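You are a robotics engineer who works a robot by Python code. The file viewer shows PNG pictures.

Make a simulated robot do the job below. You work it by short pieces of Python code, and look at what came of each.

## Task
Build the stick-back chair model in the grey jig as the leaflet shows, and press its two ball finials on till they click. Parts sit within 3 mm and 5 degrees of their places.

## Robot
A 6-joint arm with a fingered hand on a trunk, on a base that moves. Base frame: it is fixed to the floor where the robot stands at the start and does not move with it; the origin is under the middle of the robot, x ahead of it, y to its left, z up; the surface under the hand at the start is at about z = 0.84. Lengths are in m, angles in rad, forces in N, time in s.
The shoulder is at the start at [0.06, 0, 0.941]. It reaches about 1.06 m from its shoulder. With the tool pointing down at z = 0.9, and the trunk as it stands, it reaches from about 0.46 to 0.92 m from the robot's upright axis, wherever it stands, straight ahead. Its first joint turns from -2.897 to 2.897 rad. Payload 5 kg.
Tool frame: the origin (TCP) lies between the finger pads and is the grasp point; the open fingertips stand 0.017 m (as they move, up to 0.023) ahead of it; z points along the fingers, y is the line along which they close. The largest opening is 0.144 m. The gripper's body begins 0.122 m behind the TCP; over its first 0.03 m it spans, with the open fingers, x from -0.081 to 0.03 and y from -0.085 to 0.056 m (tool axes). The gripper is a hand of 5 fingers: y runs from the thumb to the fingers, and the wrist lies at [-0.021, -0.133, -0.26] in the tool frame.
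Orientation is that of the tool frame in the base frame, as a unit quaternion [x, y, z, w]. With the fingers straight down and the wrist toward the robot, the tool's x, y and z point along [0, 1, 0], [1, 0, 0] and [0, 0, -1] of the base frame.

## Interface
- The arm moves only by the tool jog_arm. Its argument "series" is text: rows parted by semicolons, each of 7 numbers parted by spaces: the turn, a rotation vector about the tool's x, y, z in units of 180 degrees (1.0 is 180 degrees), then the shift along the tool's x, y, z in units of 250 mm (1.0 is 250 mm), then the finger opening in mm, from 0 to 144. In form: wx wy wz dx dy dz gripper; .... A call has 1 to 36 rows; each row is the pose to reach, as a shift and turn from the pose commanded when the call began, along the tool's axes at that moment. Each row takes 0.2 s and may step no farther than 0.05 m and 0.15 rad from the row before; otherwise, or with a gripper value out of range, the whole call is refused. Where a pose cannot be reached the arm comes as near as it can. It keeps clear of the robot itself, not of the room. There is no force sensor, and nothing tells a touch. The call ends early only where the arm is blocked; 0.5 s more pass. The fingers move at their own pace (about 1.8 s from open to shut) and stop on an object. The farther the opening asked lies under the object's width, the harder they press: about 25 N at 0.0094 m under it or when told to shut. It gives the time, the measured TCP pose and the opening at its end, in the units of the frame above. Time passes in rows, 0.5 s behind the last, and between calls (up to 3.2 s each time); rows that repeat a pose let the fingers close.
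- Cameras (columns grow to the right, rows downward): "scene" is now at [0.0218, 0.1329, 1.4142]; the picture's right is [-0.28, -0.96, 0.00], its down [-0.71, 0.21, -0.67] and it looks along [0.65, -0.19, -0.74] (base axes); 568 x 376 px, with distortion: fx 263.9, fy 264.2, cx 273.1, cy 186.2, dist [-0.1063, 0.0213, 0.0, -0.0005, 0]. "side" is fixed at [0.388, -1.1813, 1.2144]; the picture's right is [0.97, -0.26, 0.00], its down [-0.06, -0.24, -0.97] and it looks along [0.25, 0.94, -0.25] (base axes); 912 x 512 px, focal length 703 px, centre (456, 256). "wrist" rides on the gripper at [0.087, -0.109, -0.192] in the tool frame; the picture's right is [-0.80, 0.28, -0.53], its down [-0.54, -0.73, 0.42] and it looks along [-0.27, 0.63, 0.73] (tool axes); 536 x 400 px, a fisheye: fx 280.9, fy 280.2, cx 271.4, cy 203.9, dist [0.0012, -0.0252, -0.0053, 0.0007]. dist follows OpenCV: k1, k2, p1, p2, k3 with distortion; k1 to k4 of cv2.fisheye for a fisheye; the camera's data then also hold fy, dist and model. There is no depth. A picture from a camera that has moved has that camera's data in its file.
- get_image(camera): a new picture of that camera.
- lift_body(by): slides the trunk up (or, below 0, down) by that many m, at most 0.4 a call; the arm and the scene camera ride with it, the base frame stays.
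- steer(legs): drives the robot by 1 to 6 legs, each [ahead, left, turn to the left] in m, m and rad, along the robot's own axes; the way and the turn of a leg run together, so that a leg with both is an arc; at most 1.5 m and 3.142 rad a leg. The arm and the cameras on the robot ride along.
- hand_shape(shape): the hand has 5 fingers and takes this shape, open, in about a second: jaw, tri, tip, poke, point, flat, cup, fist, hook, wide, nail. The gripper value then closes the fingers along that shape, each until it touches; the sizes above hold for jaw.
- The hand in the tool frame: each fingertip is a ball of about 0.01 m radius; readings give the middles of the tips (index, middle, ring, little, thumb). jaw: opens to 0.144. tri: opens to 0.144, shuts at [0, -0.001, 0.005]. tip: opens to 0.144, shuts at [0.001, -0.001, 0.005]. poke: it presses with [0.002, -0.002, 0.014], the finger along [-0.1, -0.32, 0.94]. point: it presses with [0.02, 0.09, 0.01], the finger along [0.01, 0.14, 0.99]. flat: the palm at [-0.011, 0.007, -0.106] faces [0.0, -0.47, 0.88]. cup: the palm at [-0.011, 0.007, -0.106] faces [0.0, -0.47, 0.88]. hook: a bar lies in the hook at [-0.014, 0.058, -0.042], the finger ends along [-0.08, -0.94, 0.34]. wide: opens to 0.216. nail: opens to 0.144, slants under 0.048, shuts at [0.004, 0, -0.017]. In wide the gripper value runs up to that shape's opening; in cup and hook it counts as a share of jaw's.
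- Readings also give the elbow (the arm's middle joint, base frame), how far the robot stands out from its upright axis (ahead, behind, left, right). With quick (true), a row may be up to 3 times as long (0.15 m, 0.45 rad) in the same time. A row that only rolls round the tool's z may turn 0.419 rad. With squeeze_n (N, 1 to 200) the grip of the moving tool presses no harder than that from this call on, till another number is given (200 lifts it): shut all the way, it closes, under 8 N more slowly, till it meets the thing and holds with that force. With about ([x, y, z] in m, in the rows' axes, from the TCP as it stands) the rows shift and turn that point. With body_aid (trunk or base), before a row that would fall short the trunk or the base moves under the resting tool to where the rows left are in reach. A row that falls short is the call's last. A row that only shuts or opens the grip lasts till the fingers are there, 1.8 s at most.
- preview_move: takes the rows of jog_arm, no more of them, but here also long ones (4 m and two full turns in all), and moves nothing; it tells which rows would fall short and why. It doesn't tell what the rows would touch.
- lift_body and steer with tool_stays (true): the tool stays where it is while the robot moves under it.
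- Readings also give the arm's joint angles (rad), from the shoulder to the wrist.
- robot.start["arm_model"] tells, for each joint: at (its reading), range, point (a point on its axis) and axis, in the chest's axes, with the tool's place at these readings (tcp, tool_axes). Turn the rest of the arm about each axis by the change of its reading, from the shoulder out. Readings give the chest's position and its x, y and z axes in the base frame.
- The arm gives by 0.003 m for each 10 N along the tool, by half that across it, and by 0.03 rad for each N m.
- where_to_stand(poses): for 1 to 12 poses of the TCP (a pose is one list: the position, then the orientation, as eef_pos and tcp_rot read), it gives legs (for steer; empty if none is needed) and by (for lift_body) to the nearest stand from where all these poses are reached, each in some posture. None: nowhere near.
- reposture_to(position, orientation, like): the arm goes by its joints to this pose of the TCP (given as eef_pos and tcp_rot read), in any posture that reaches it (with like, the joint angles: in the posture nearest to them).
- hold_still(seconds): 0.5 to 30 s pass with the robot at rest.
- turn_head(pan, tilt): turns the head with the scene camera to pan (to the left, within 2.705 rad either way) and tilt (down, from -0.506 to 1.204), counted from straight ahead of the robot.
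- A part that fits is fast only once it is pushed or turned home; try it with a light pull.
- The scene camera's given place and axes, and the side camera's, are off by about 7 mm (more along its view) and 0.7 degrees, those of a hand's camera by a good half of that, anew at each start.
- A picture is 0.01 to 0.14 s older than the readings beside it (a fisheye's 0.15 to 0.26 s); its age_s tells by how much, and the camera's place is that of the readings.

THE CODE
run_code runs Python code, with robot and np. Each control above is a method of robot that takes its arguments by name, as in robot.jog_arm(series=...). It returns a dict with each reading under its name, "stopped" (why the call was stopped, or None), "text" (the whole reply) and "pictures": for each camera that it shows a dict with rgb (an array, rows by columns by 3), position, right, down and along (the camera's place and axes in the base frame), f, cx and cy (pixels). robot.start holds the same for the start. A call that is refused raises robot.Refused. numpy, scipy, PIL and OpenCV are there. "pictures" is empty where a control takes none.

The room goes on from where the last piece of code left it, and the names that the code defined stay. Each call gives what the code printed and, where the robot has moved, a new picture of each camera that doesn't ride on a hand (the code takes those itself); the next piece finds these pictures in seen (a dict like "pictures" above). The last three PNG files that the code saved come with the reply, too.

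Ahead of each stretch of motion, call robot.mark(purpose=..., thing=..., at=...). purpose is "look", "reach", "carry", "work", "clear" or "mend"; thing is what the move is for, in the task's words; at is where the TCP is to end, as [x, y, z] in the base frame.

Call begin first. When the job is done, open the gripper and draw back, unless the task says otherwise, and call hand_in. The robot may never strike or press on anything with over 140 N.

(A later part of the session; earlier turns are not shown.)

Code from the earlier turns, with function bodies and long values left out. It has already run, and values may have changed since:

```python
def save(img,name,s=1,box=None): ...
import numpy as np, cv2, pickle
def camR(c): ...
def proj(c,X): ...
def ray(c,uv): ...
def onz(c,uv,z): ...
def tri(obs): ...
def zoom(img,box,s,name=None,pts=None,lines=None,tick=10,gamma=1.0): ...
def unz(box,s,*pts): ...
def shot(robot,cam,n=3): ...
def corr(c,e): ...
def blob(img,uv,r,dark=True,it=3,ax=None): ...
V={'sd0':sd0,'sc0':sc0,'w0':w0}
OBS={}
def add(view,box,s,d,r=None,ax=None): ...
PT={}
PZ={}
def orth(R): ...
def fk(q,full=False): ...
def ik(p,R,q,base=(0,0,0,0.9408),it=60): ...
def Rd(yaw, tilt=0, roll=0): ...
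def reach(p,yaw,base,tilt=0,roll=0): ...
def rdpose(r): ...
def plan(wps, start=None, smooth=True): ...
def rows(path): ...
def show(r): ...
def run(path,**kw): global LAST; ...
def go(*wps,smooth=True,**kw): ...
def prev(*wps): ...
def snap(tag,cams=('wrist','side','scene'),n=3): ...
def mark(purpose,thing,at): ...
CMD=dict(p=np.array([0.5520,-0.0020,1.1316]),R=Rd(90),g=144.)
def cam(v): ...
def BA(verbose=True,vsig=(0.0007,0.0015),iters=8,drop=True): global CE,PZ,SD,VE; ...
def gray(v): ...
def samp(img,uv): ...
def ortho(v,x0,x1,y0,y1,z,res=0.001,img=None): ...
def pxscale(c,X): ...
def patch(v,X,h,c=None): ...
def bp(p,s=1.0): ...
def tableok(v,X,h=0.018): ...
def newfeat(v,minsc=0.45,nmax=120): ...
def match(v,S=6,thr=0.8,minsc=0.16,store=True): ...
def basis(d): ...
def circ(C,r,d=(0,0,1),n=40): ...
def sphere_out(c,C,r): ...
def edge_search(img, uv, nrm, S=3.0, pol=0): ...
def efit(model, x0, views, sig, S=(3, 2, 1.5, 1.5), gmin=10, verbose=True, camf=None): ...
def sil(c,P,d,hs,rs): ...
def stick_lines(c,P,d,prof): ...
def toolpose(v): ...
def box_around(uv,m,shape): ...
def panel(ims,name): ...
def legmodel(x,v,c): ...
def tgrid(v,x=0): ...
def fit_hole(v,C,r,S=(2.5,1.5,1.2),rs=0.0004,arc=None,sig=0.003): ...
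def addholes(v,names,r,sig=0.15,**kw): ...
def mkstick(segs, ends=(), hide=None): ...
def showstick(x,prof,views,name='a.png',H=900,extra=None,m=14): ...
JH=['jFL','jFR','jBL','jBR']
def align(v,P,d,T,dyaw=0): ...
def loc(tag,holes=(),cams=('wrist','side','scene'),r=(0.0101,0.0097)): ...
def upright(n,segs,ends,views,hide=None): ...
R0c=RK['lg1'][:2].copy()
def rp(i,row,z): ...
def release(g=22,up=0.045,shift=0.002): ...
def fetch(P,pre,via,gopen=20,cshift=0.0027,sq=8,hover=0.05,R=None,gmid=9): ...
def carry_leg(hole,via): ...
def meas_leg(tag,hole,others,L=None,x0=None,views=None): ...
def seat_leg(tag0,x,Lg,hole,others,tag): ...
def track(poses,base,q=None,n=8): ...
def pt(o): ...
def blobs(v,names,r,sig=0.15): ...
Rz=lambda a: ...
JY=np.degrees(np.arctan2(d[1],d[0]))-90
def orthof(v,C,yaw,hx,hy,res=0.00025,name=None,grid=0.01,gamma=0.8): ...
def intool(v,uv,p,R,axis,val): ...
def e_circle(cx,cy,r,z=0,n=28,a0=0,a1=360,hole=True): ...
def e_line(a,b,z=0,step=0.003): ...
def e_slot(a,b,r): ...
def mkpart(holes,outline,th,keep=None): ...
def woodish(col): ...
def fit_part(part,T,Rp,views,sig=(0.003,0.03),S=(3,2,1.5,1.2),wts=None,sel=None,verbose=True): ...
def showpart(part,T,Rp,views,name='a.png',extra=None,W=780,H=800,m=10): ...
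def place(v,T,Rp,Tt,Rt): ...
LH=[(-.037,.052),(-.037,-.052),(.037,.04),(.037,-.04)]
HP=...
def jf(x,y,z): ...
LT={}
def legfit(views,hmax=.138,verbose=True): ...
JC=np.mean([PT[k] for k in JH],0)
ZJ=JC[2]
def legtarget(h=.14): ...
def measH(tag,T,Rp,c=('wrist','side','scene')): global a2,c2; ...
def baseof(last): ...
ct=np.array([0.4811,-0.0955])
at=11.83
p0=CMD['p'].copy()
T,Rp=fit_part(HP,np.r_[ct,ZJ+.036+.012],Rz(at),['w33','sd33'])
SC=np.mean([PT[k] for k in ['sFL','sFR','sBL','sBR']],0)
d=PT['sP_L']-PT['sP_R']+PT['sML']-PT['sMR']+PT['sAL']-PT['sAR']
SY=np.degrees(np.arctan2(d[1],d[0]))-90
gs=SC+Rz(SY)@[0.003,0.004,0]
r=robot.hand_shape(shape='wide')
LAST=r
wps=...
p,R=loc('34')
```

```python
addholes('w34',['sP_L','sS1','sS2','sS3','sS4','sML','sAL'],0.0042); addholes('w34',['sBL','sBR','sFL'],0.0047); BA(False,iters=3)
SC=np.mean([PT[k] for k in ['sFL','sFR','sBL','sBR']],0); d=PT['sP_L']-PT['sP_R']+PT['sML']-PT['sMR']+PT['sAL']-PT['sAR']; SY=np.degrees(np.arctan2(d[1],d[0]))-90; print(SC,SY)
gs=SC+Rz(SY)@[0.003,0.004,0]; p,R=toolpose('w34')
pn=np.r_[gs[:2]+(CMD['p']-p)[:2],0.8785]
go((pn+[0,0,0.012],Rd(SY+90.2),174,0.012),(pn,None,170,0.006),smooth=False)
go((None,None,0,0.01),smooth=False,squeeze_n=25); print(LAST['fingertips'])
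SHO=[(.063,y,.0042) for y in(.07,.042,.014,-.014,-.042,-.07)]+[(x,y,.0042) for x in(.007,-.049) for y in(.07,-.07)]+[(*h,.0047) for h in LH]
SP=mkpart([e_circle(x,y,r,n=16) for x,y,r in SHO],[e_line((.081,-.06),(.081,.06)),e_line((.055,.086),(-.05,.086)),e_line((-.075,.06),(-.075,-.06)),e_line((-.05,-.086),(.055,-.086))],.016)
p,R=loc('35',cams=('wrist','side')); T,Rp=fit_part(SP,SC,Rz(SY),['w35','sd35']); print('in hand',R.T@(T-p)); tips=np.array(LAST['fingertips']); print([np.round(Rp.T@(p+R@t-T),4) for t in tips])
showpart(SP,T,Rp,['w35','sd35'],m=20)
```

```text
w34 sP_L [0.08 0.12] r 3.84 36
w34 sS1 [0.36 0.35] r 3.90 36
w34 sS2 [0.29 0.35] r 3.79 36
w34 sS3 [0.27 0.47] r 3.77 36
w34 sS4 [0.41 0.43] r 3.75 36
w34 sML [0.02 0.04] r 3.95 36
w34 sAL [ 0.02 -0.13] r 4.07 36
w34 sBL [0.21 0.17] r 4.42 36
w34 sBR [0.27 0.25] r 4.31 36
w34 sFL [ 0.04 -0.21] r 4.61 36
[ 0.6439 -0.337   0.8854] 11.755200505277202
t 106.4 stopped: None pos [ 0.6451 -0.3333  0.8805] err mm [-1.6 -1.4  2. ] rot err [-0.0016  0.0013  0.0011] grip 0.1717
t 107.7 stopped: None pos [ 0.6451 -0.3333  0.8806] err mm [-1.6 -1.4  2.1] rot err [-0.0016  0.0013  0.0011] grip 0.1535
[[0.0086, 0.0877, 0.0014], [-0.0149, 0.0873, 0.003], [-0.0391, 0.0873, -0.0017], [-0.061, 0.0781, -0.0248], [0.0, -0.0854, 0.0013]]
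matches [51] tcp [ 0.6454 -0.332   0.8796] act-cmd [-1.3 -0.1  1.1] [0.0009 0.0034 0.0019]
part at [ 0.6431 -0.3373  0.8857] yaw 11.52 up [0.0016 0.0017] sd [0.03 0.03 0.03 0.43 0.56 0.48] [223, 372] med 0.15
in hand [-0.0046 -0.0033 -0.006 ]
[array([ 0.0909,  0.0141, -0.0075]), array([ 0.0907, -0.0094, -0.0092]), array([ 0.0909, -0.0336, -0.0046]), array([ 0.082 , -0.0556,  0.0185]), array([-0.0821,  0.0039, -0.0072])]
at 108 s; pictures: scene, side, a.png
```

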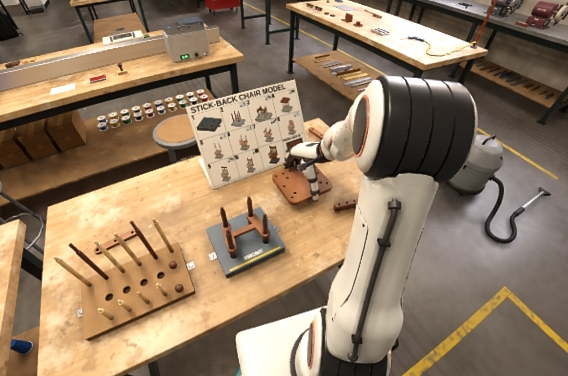

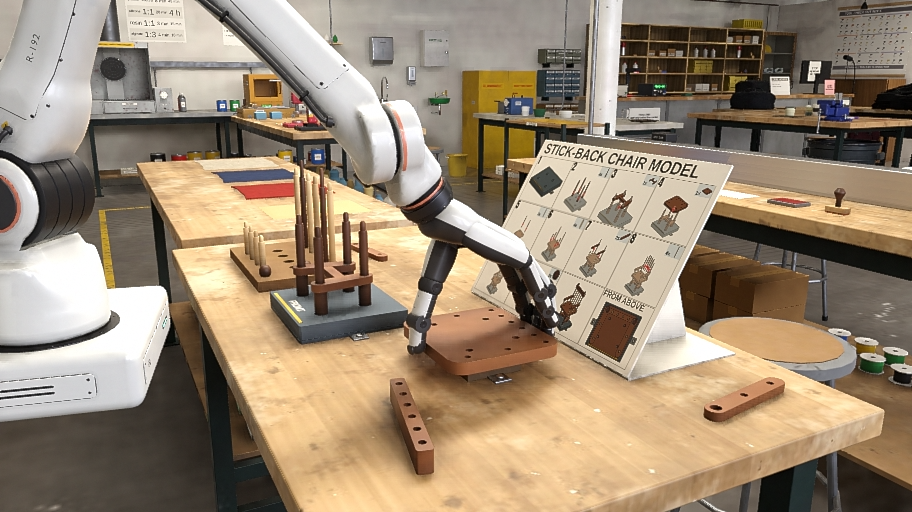

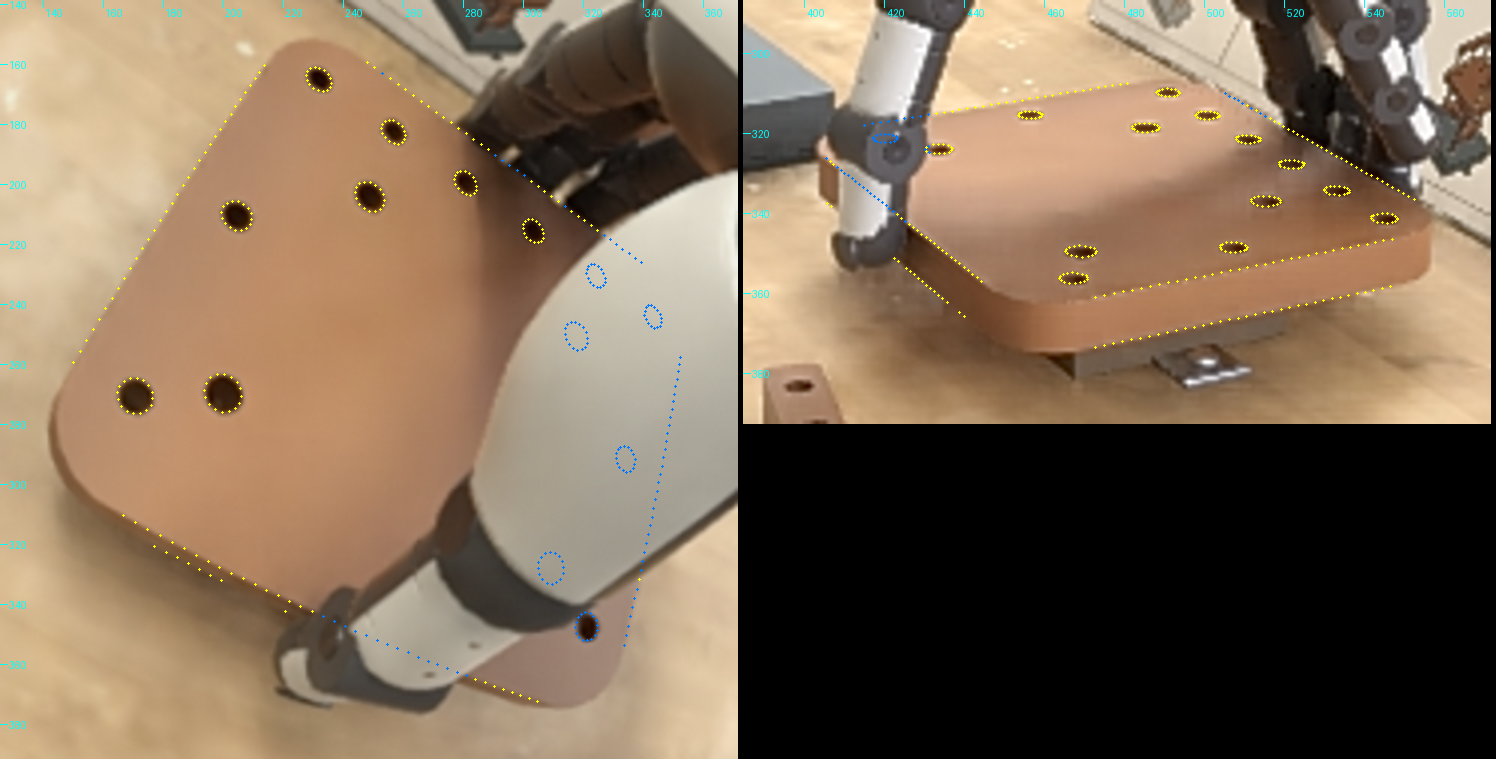

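```python
mark('carry','seat',np.r_[JC[:2],0.996])
Tin,Rin=R.T@(T-p),R.T@Rp
go((CMD['p']+[0,0,0.008],None,None,0.004),(CMD['p']+[0,0,0.03],None,None,0.011),smooth=False); print(LAST['fingertips'])
p,R=loc('36',cams=('wrist','side')); T,Rp=fit_part(SP,p+R@Tin,R@Rin,['w36','sd36'],S=(4,3,2,1.5,1.2)); print('in hand',R.T@(T-p)); tips=np.array(LAST['fingertips']); print([np.round(Rp.T@(p+R@t-T),4) for t in tips])
showpart(SP,T,Rp,['w36','sd36'],m=20)
```

```text
t 109.0 stopped: None pos [ 0.646  -0.3325  0.9094] err mm [-0.7 -0.6  0.9] rot err [-0.0016  0.0013  0.0011] grip 0.1513
[[0.0094, 0.0874, 0.0017], [-0.0164, 0.0859, 0.0032], [-0.0385, 0.0859, -0.0024], [-0.0612, 0.0776, -0.0258], [0.0, -0.0854, 0.0013]]
matches [57] tcp [ 0.6462 -0.3319  0.9087] act-cmd [-0.4  0.1  0.2] [0.0021 0.0019 0.0012]
part at [ 0.6448 -0.3369  0.914 ] yaw 11.30 up [-0.0101  0.0158] sd [0.04 0.03 0.03 0.43 0.57 0.51] [235, 371] med 0.21
in hand [-0.0046 -0.0025 -0.0053]
[array([ 0.0896,  0.0152, -0.0074]), array([ 0.0884, -0.0105, -0.0094]), array([ 0.0888, -0.0327, -0.0043]), array([ 0.081 , -0.056 ,  0.0187]), array([-0.083 ,  0.0036, -0.0058])]
at 109 s; pictures: scene, side, a.png
```

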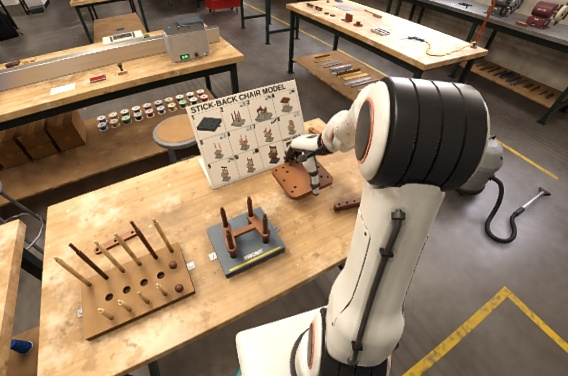

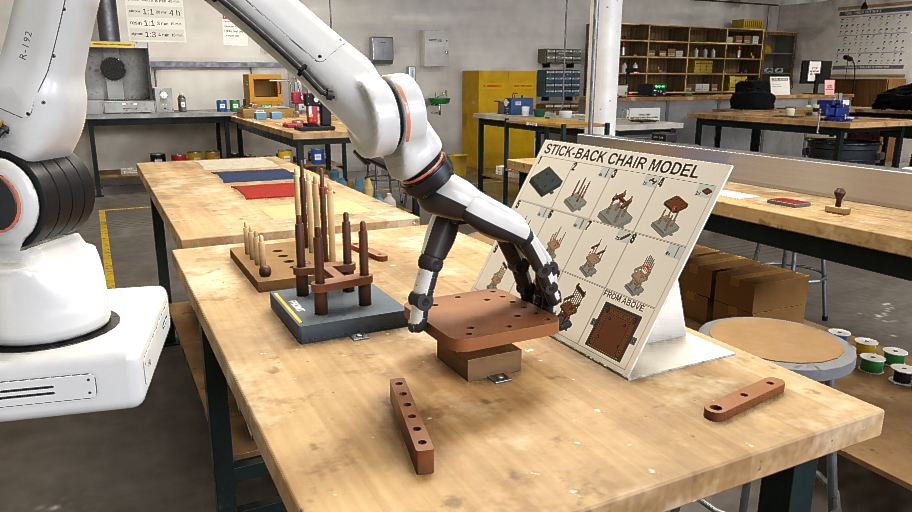

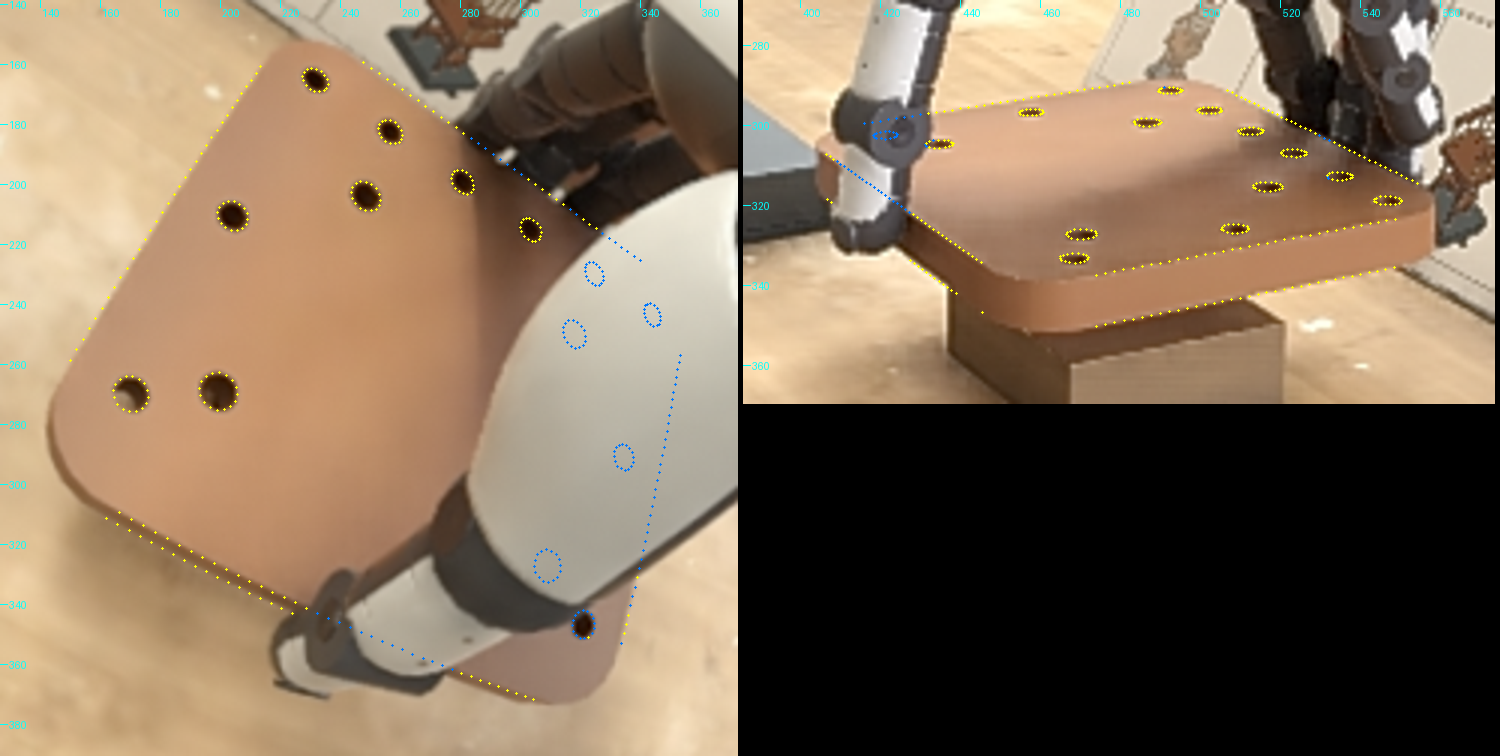

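```python
Tin,Rin=R.T@(T-p),R.T@Rp
JC=np.mean([PT[k] for k in JH],0); ZJ=JC[2]
legfit(['w33','sd33','sc33','sc34'],verbose=False); c2,a2=legtarget(.15)
pn,Rn=place('w36',T,Rp,np.r_[c2,1.022],Rz(a2))
wps=[(CMD['p']+[-0.03,0.02,0.10],Rn,None,0.025),(pn+[0.05,-0.08,0.028],None,None,0.03),(pn+[0,0,0.016],None,None,0.022),(pn,None,None,0.006)]
prev(*wps); go(*wps)
def measS(tag):
    global c2,a2
    p,R=loc(tag); T,Rp=fit_part(SP,p+R@Tin,R@Rin,['w'+tag,'sd'+tag],S=(4,3,2,1.5,1.2)); print('in hand',R.T@(T-p))
    for n,h in zip(['jFL','jFR','jBL','jBR'],LH):
        B=T+Rp@[*h,-.016]; x=LT[n]; print(n,'hole - leg',np.round((B[:2]-x[:2]-x[3:5]*.154)*1000,2),'above tip %.1f'%((B[2]-ZJ-.132)*1000))
    showpart(SP,T,Rp,['w'+tag,'sd'+tag],m=25,extra=[circ(np.r_[LT[n][:2]+LT[n][3:5]*.15,z],r) for n in JH for z,r in [(ZJ+.132,.003),(ZJ+.118,.0068),(ZJ,.0097)]]); return T,Rp
T,Rp=measS('37')
```

```text
target [ 0.4812 -0.0954] 11.8997835254522 misfit [[0.06, 0.06], [0.19, 0.23], [-0.22, -0.22], [-0.03, -0.07]]
21 every row is in reach
fingertips at the last pose, as now bent (base frame): [[0.566, -0.063, 1.015], [0.57, -0.087, 1.014], [0.575, -0.11, 1.019], [0.572, -0.134, 1.042], [0.4, -0.109, 1.017]]
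t 114.0 stopped: None pos [ 0.4834 -0.0898  1.0183] err mm [0.5 0.6 1.7] rot err [-0.0016  0.0041  0.0034] grip 0.139
matches [64, 72] tcp [ 0.4817 -0.089   1.0171] act-cmd [-1.2  1.4  0.5] [0.001  0.0042 0.0042]
part at [ 0.4808 -0.0941  1.0215] yaw 12.46 up [0.001  0.0019] sd [0.04 0.03 0.05 0.64 0.69 0.57] [233, 219] med 0.21
in hand [-0.0046 -0.0021 -0.0045]
jFL hole - leg [-0.9   0.79] above tip 6.0
jFR hole - leg [-0.03  0.81] above tip 6.2
jBL hole - leg [-0.66  1.8 ] above tip 5.9
jBR hole - leg [-0.08  1.82] above tip 6.1
at 114 s; pictures: scene, side, a.png
```

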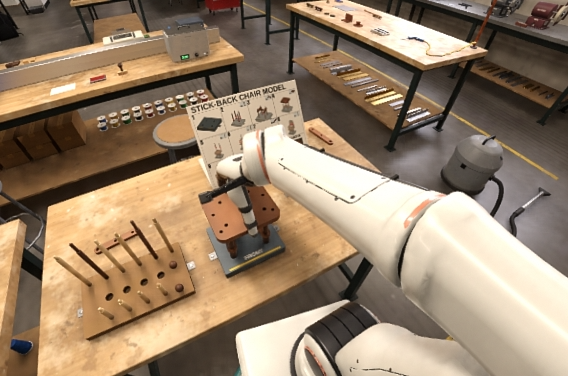

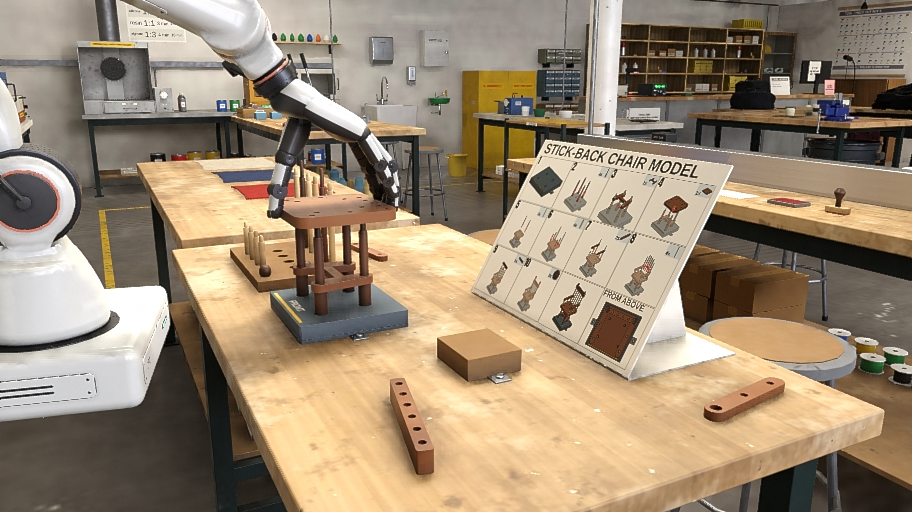

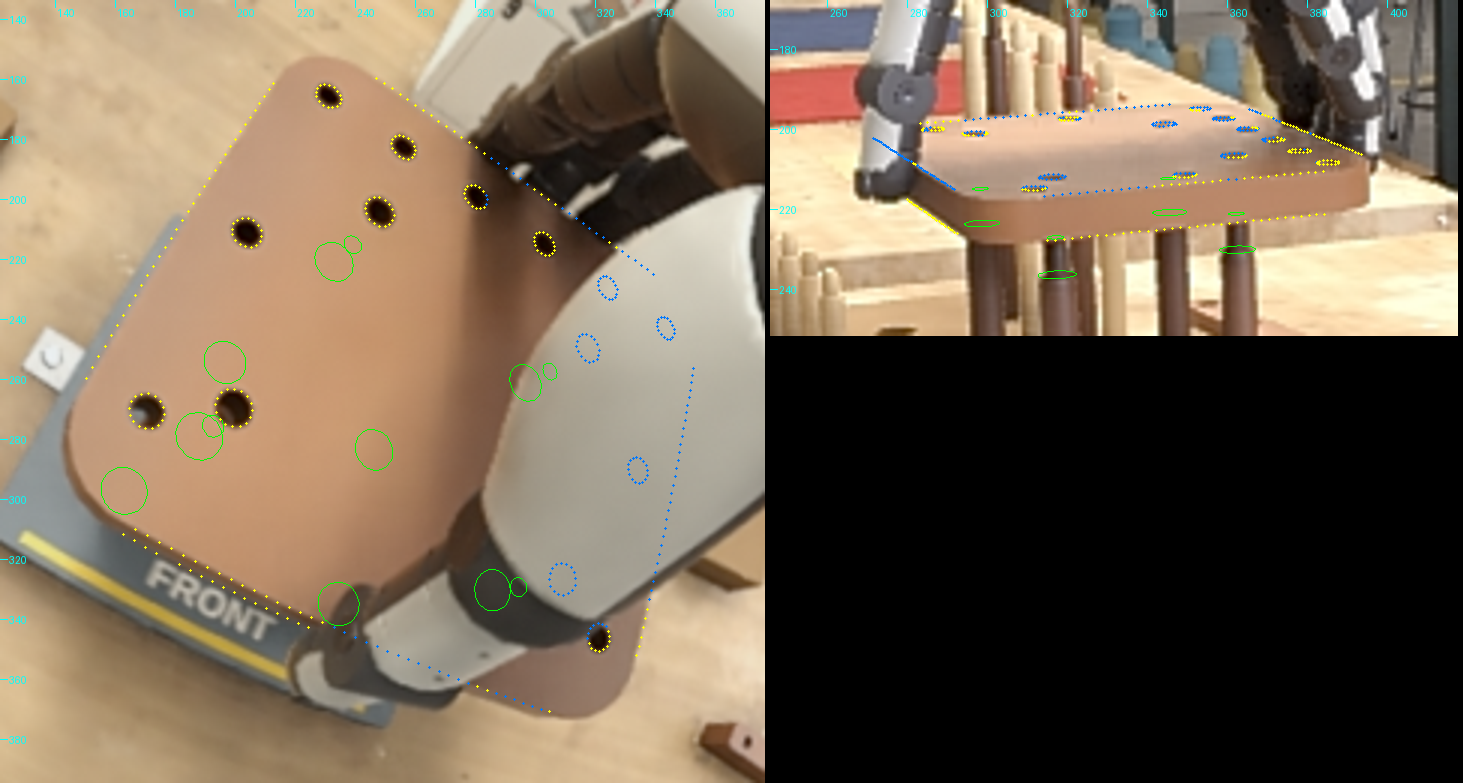

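```python
print(LAST['fingertips'])
pn,Rn=place('w37',T,Rp,np.r_[c2,1.0175],Rz(a2)); print(pn-CMD['p'])
Tin,Rin=(lambda p,R:(R.T@(T-p),R.T@Rp))(*toolpose('w37'))
go((pn,Rn,None,0.003),smooth=False)
T,Rp=measS('38')
e=T[:2]-c2; ey_=np.degrees(np.arctan2(Rp[1,0],Rp[0,0]))-a2; print(e,ey_)
if np.linalg.norm(e)<0.0008 and abs(ey_)<0.4:
    go((CMD['p']+[-e[0]*.6,-e[1]*.6,-0.006],None,None,0.002),(CMD['p']+[-e[0]*.6,-e[1]*.6,-0.010],None,None,0.004),smooth=False)
    T,Rp=measS('39')
```

```text
[[0.0094, 0.0874, 0.0017], [-0.0153, 0.0858, 0.0043], [-0.0387, 0.0861, -0.0005], [-0.0612, 0.0776, -0.0258], [0.0, -0.0854, 0.0013]]
[ 0.0004 -0.0013 -0.004 ]
t 114.9 stopped: None pos [ 0.4832 -0.0916  1.016 ] err mm [-0.2  0.1  3.4] rot err [-0.0029 -0.0003 -0.004 ] grip 0.1394
matches [68, 71] tcp [ 0.4825 -0.091   1.0135] act-cmd [-0.9  0.8  0.9] [-0.0022  0.0012 -0.0037]
part at [ 0.4812 -0.0961  1.0177] yaw 11.27 up [-0.0041 -0.0018] sd [0.05 0.03 0.05 0.66 0.7  0.6 ] [223, 215] med 0.19
in hand [-0.0047 -0.0023 -0.0043]
jFL hole - leg [ 0.55 -0.21] above tip 2.2
jFR hole - leg [-0.7  -0.63] above tip 2.1
jBL hole - leg [ 0.86 -0.75] above tip 2.5
jBR hole - leg [-0.2  -1.08] above tip 2.4
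[ 0.0001 -0.0007] -0.6263022274054624
at 115 s; pictures: scene, side, a.png
```

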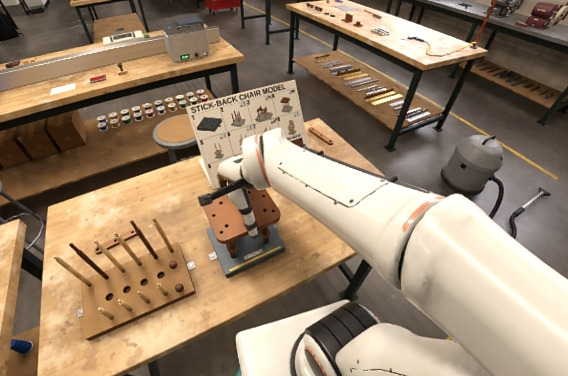

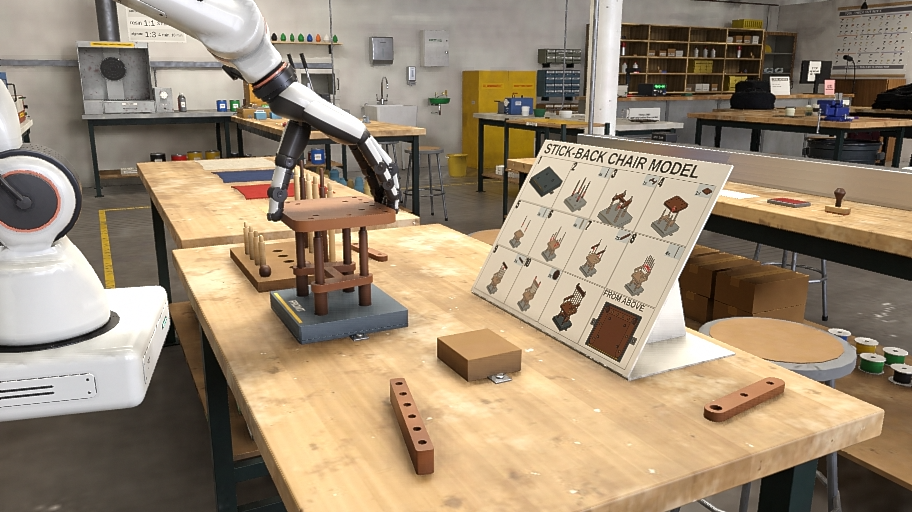

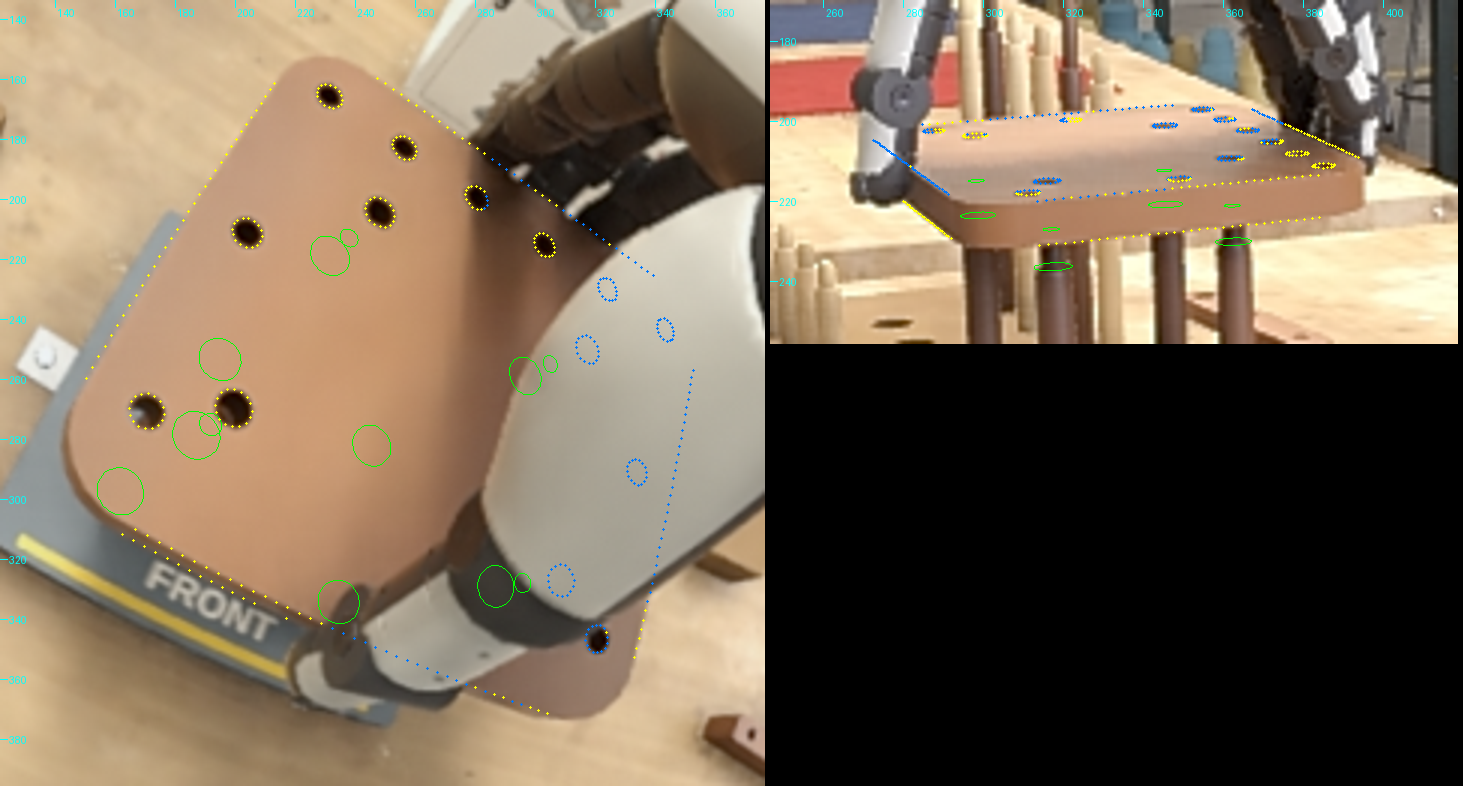

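```python
Rn=Rz(0.3)@CMD['R']; p0=CMD['p']+[-0.0001,0.0004,0]
go((p0+[0,0,-0.001],Rn,None,0.002),(p0+[0,0,-0.005],None,None,0.002),(p0+[0,0,-0.009],None,None,0.004),smooth=False)
T,Rp=measS('39')
```

```text
t 116.2 stopped: None pos [ 0.4831 -0.0919  1.0044] err mm [-0.2 -0.6  0.8] rot err [-0.0044  0.0008  0.0008] grip 0.1394
matches [65, 74] tcp [ 0.4828 -0.0902  1.0026] act-cmd [-0.4  1.1 -1.1] [-0.0025  0.0026  0.001 ]
part at [ 0.4815 -0.0954  1.0072] yaw 11.89 up [ 0.0004 -0.0012] sd [0.05 0.03 0.05 0.61 0.74 0.62] [228, 232] med 0.23
in hand [-0.0048 -0.0025 -0.0047]
jFL hole - leg [ 0.26 -0.05] above tip -8.2
jFR hole - leg [ 0.11 -0.25] above tip -8.4
jBL hole - leg [0.54 0.21] above tip -8.2
jBR hole - leg [0.33 0.06] above tip -8.4
at 116 s; pictures: scene, side, a.png
```

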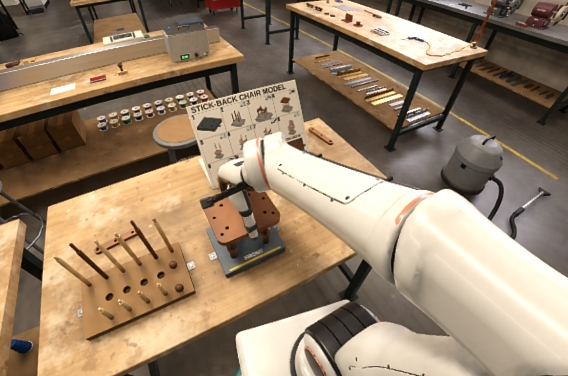

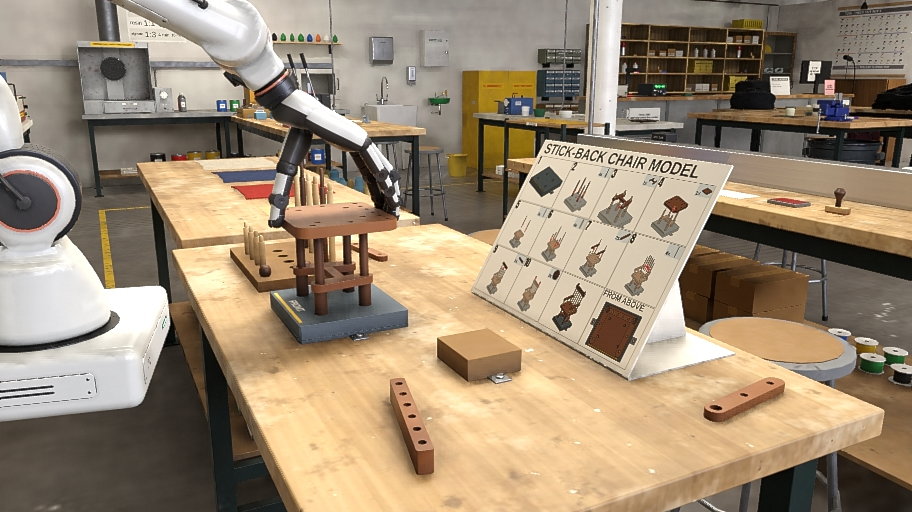

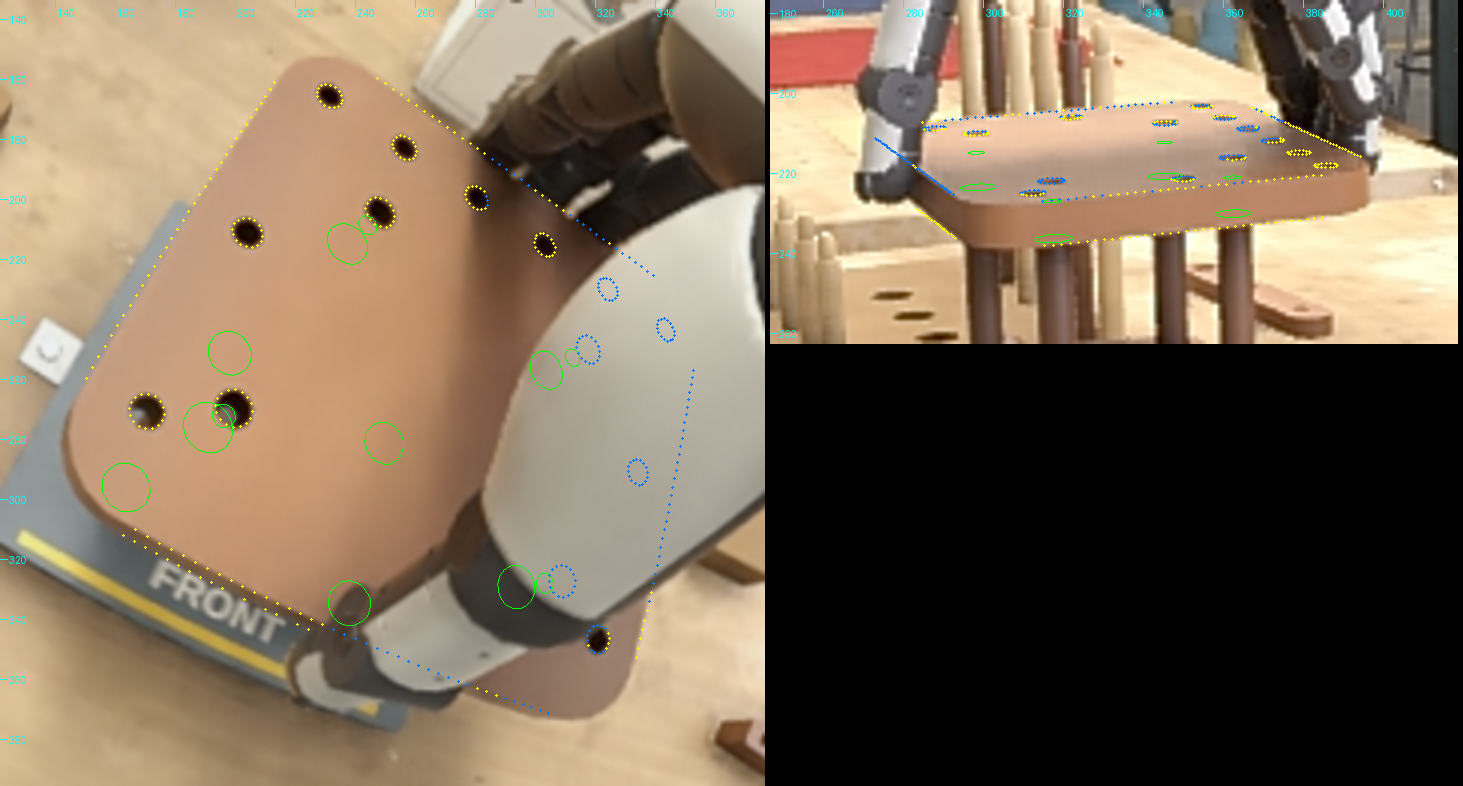

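```python
go((CMD['p']+[-0.0002,0,-0.008],None,None,0.003),smooth=False)
T,Rp=measS('40')
assert T[2]<1.0028
mark('clear','seat',CMD['p']+[0,0,0.08])
p0=CMD['p'].copy()
go((p0,None,176,0.01,1),smooth=False)
go((p0+[0,0,0.02],None,None,0.01),(p0+[0,0.01,0.085],None,None,0.025))
p,R=loc('41'); T,Rp=fit_part(SP,T,Rp,['w41','sd41','sc41']); print(T-JC)
showpart(SP,T,Rp,['w41','sd41'],m=25)
```

```text
t 117.1 stopped: None pos [ 0.484  -0.091   0.9991] err mm [0.9 0.3 3.5] rot err [-0.0047  0.0036  0.0008] grip 0.1509
matches [65, 73] tcp [ 0.4837 -0.0905  0.9973] act-cmd [0.6 0.8 1.6] [-0.0018  0.004   0.0011]
part at [ 0.4822 -0.0957  1.0015] yaw 11.93 up [0.0017 0.001 ] sd [0.04 0.03 0.04 0.57 0.69 0.56] [230, 271] med 0.20
in hand [-0.0048 -0.0026 -0.0044]
jFL hole - leg [ 0.95 -0.41] above tip -13.9
jFR hole - leg [ 0.87 -0.6 ] above tip -13.8
jBL hole - leg [ 1.23 -0.1 ] above tip -14.0
jBR hole - leg [ 1.07 -0.24] above tip -13.9
t 118.6 stopped: None pos [ 0.4833 -0.0905  0.9964] err mm [0.2 0.8 0.8] rot err [-0.0044  0.0008  0.0008] grip 0.1755
t 120.3 stopped: None pos [ 0.4804 -0.0807  1.0823] err mm [-2.7  0.6  1.7] rot err [-0.0057 -0.0007  0.0008] grip 0.1755
matches [73, 80] tcp [ 0.4822 -0.0811  1.0788] act-cmd [-0.9  0.3 -1.8] [-0.0028 -0.0004 -0.0005]
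part at [ 0.4816 -0.0955  1.0014] yaw 11.97 up [0.0033 0.0002] sd [0.04 0.04 0.04 0.54 0.56 0.56] [285, 357, 362] med 0.21
[ 0.0007 -0.0001  0.1339]
at 120 s; pictures: scene, side, a.png
```

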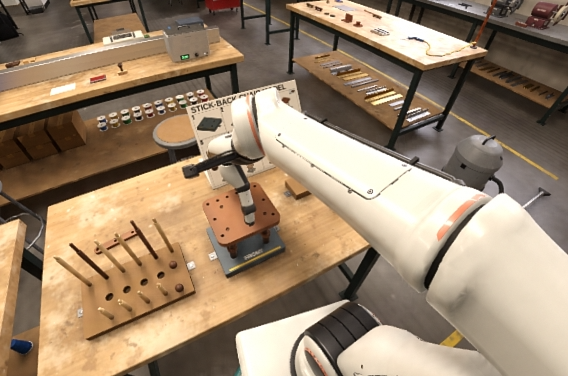

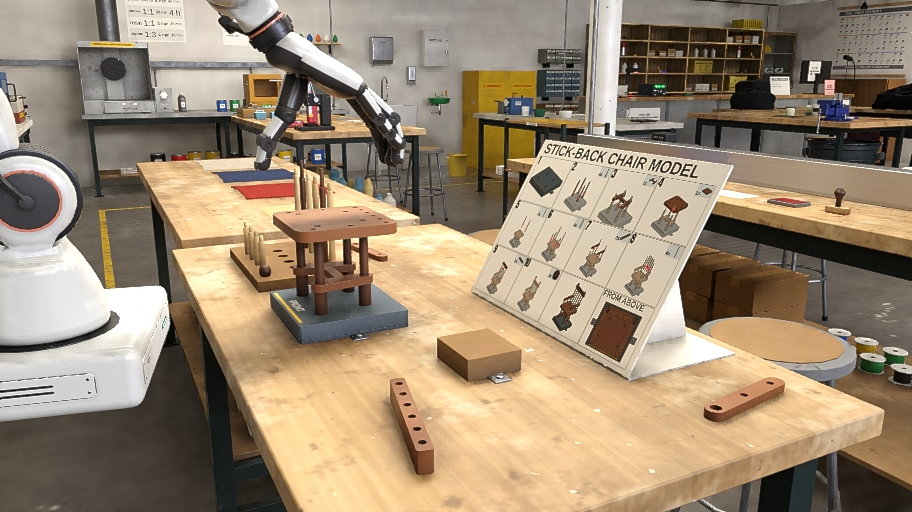

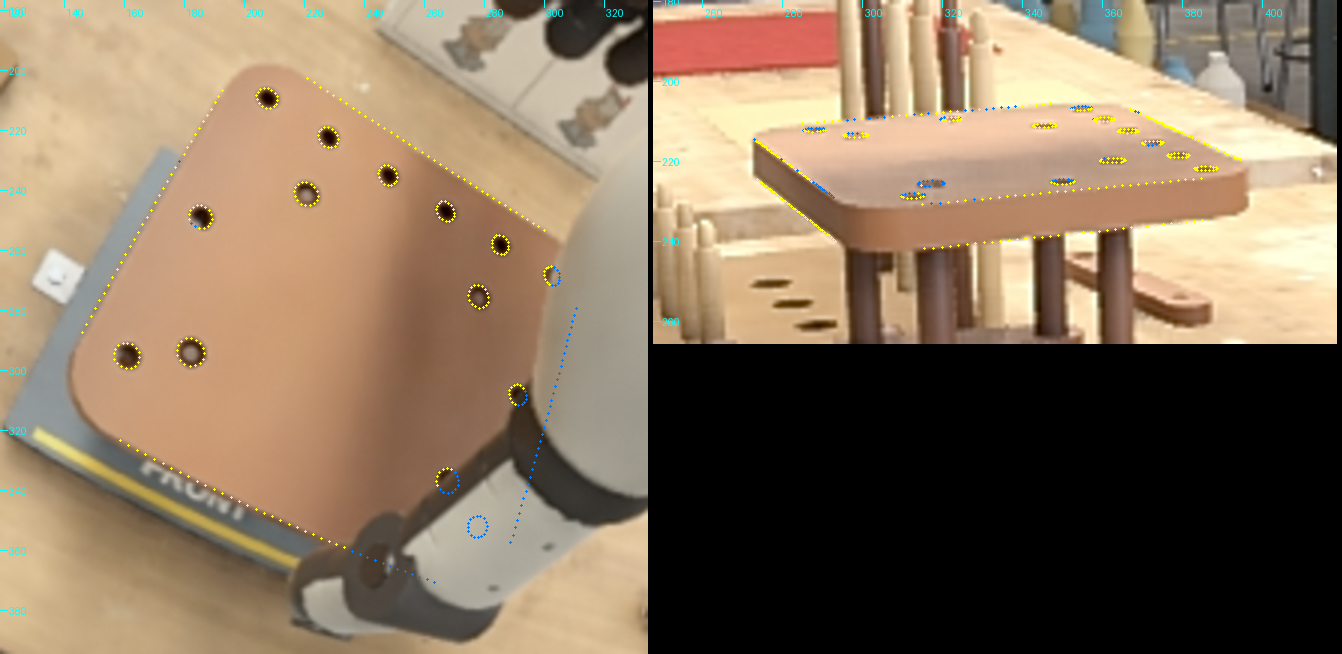

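```python
ST,SR=T.copy(),Rp.copy()
ZR=PZ['rack']
x1=upright('po1',[(.003,.14,.0057)],[(0,.0057,-1)],['w0','w1','w2','w3','sd0','sc0']); x2=upright('po2',[(.003,.14,.0057)],[(0,.0057,-1)],['w1','sd0','sc0','sc41','sc19'])
print(x1[:2]-rp(0,1,0)[:2],x2[:2]-rp(3,1,0)[:2])
R0c=R0c+(x1[:2]-rp(0,1,0)[:2])
POSTP=[(0,.014,.0035),(.014,.163,.0057),(.163,.199,.0035)]
showstick(np.r_[x1[:2],ZR-.014,x1[3:]],POSTP,['w1','sd0'],'b.png')
Rb=Rd(JY+90)
OFF=np.array([0.0005,-0.0003,0.0])
mark('reach','first post',rp(0,1,1.002))
r=robot.hand_shape(shape='tri'); LAST=r; CMD['g']=144.
P=rp(0,1,1.002); e=Rb[:,1]
go((P+OFF+[0,0,0.085],Rb,30,0.03),(P+OFF+[0,0,0.04],Rb,22,0.018),(P+OFF-e*0.002,Rb,22,0.012))
p,R=loc('42',cams=('wrist','side')); print('post in tool',R.T@(rp(0,1,0.997)-p))
zoom(V['w42']['rgb'],(130,170,340,370),4,'a.png',tick=20,gamma=0.7)
```

```text
fit [ 0.4898  0.1692  0.8587  0.0003  0.0019 -0.0001] sd [0.04 0.08 0.09 0.41 0.99 0.02] n [147, 146, 140, 142, 147, 120] med px 0.12
fit [ 0.4605  0.3106  0.8587  0.002  -0.0006 -0.    ] sd [0.07 0.08 0.1  0.78 0.84 0.02] n [129, 147, 147, 147, 147] med px 0.10
[ 0.0001 -0.0005] [-0.0002 -0.0002]
t 125.3 stopped: None pos [0.4888 0.1693 1.0025] err mm [0.5 0.8 0.5] rot err [-0.0044  0.001  -0.0002] grip 0.0209
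matches [33] tcp [0.4885 0.168  1.0005] act-cmd [ 0.2 -0.5 -1.5] [-0.0017  0.0015  0.0004]
post in tool [0.0009 0.0015 0.0035]
at 125 s; pictures: scene, side, b.png, a.png
```

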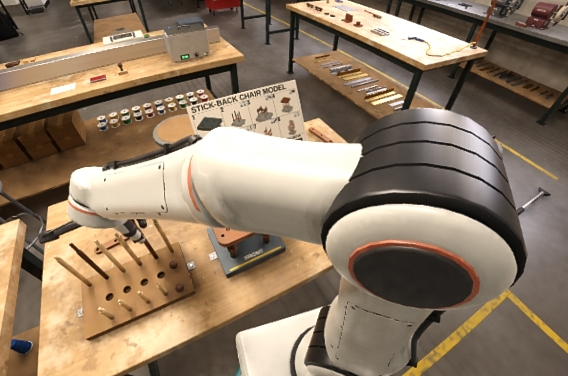

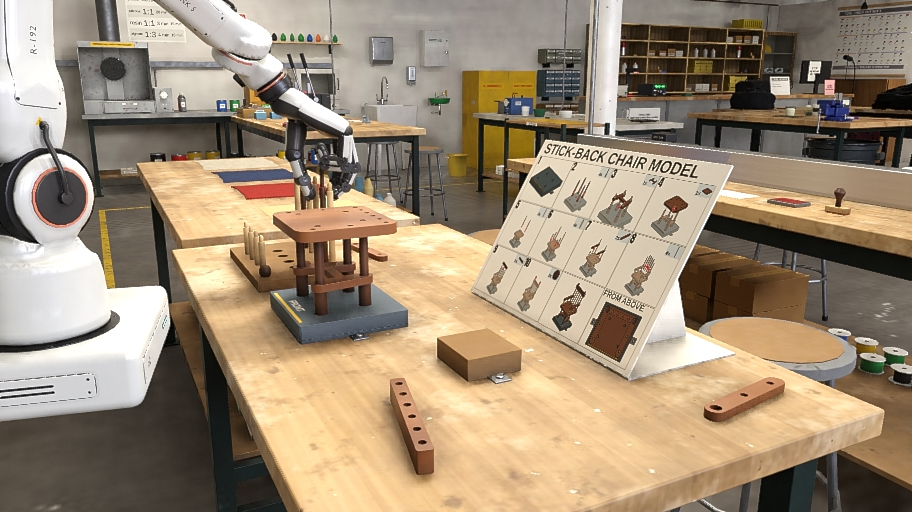

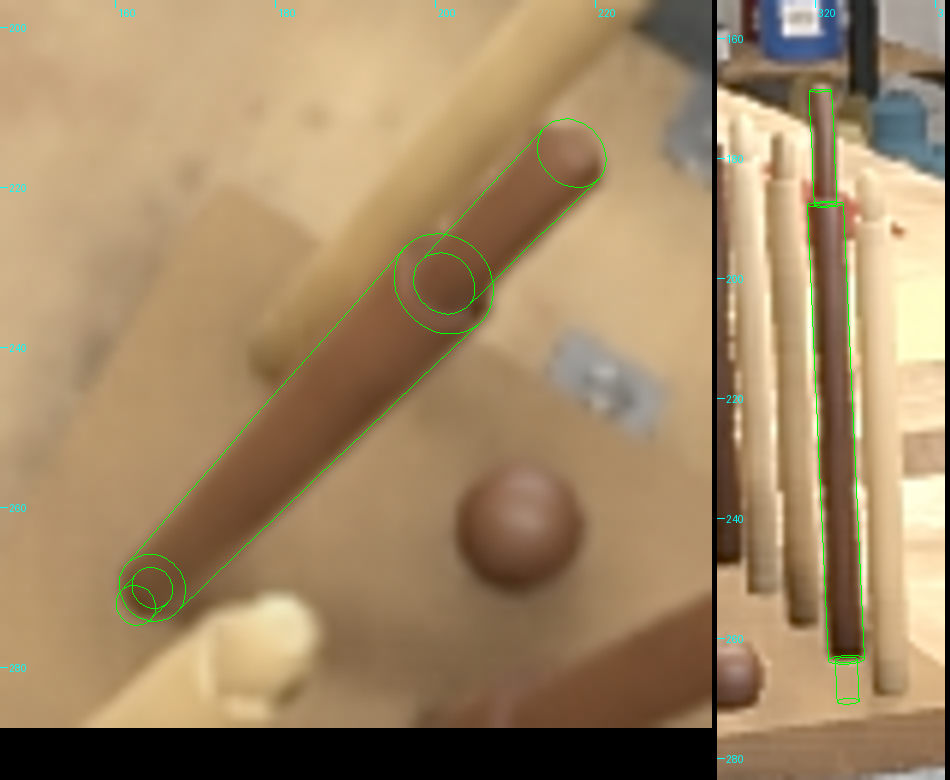

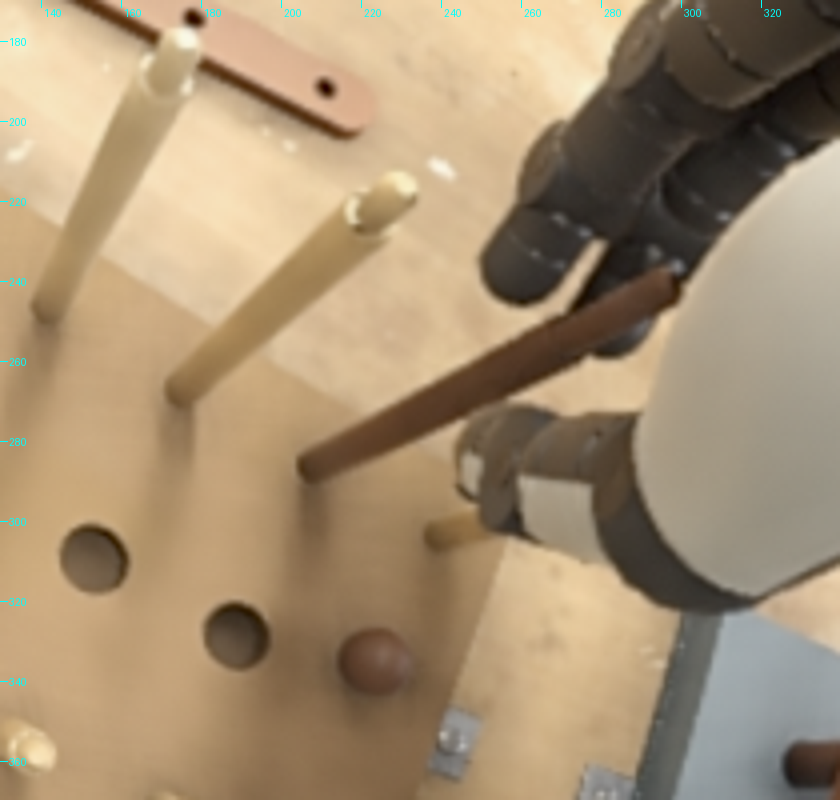

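```python
go((CMD['p']+Rb[:,0]*0.0007-e*0.0015,None,8,0.001),(None,None,0,0.01),smooth=False,squeeze_n=6); print(LAST['fingertips'])
p,R=loc('43',cams=('wrist','side')); print('post in tool',R.T@(rp(0,1,0.997)-p))
zoom(V['w43']['rgb'],(190,200,320,310),7,'a.png',tick=20,gamma=0.7)
```

```text
t 127.4 stopped: None pos [0.4873 0.1687 1.0018] err mm [ 0.6 -0.1 -0.2] rot err [-0.0044  0.001  -0.0002] grip 0.0081
[[0.0128, 0.0141, 0.0052], [-0.0123, 0.0132, 0.005], [-0.0344, -0.0089, -0.0864], [-0.0513, -0.0103, -0.0941], [0.0, -0.0122, 0.0033]]
matches [34] tcp [0.4871 0.1686 1.0002] act-cmd [ 0.4 -0.2 -1.8] [-0.0016  0.0018  0.0001]
post in tool [-0.      0.0027  0.0031]
at 127 s; pictures: scene, side, a.png
```

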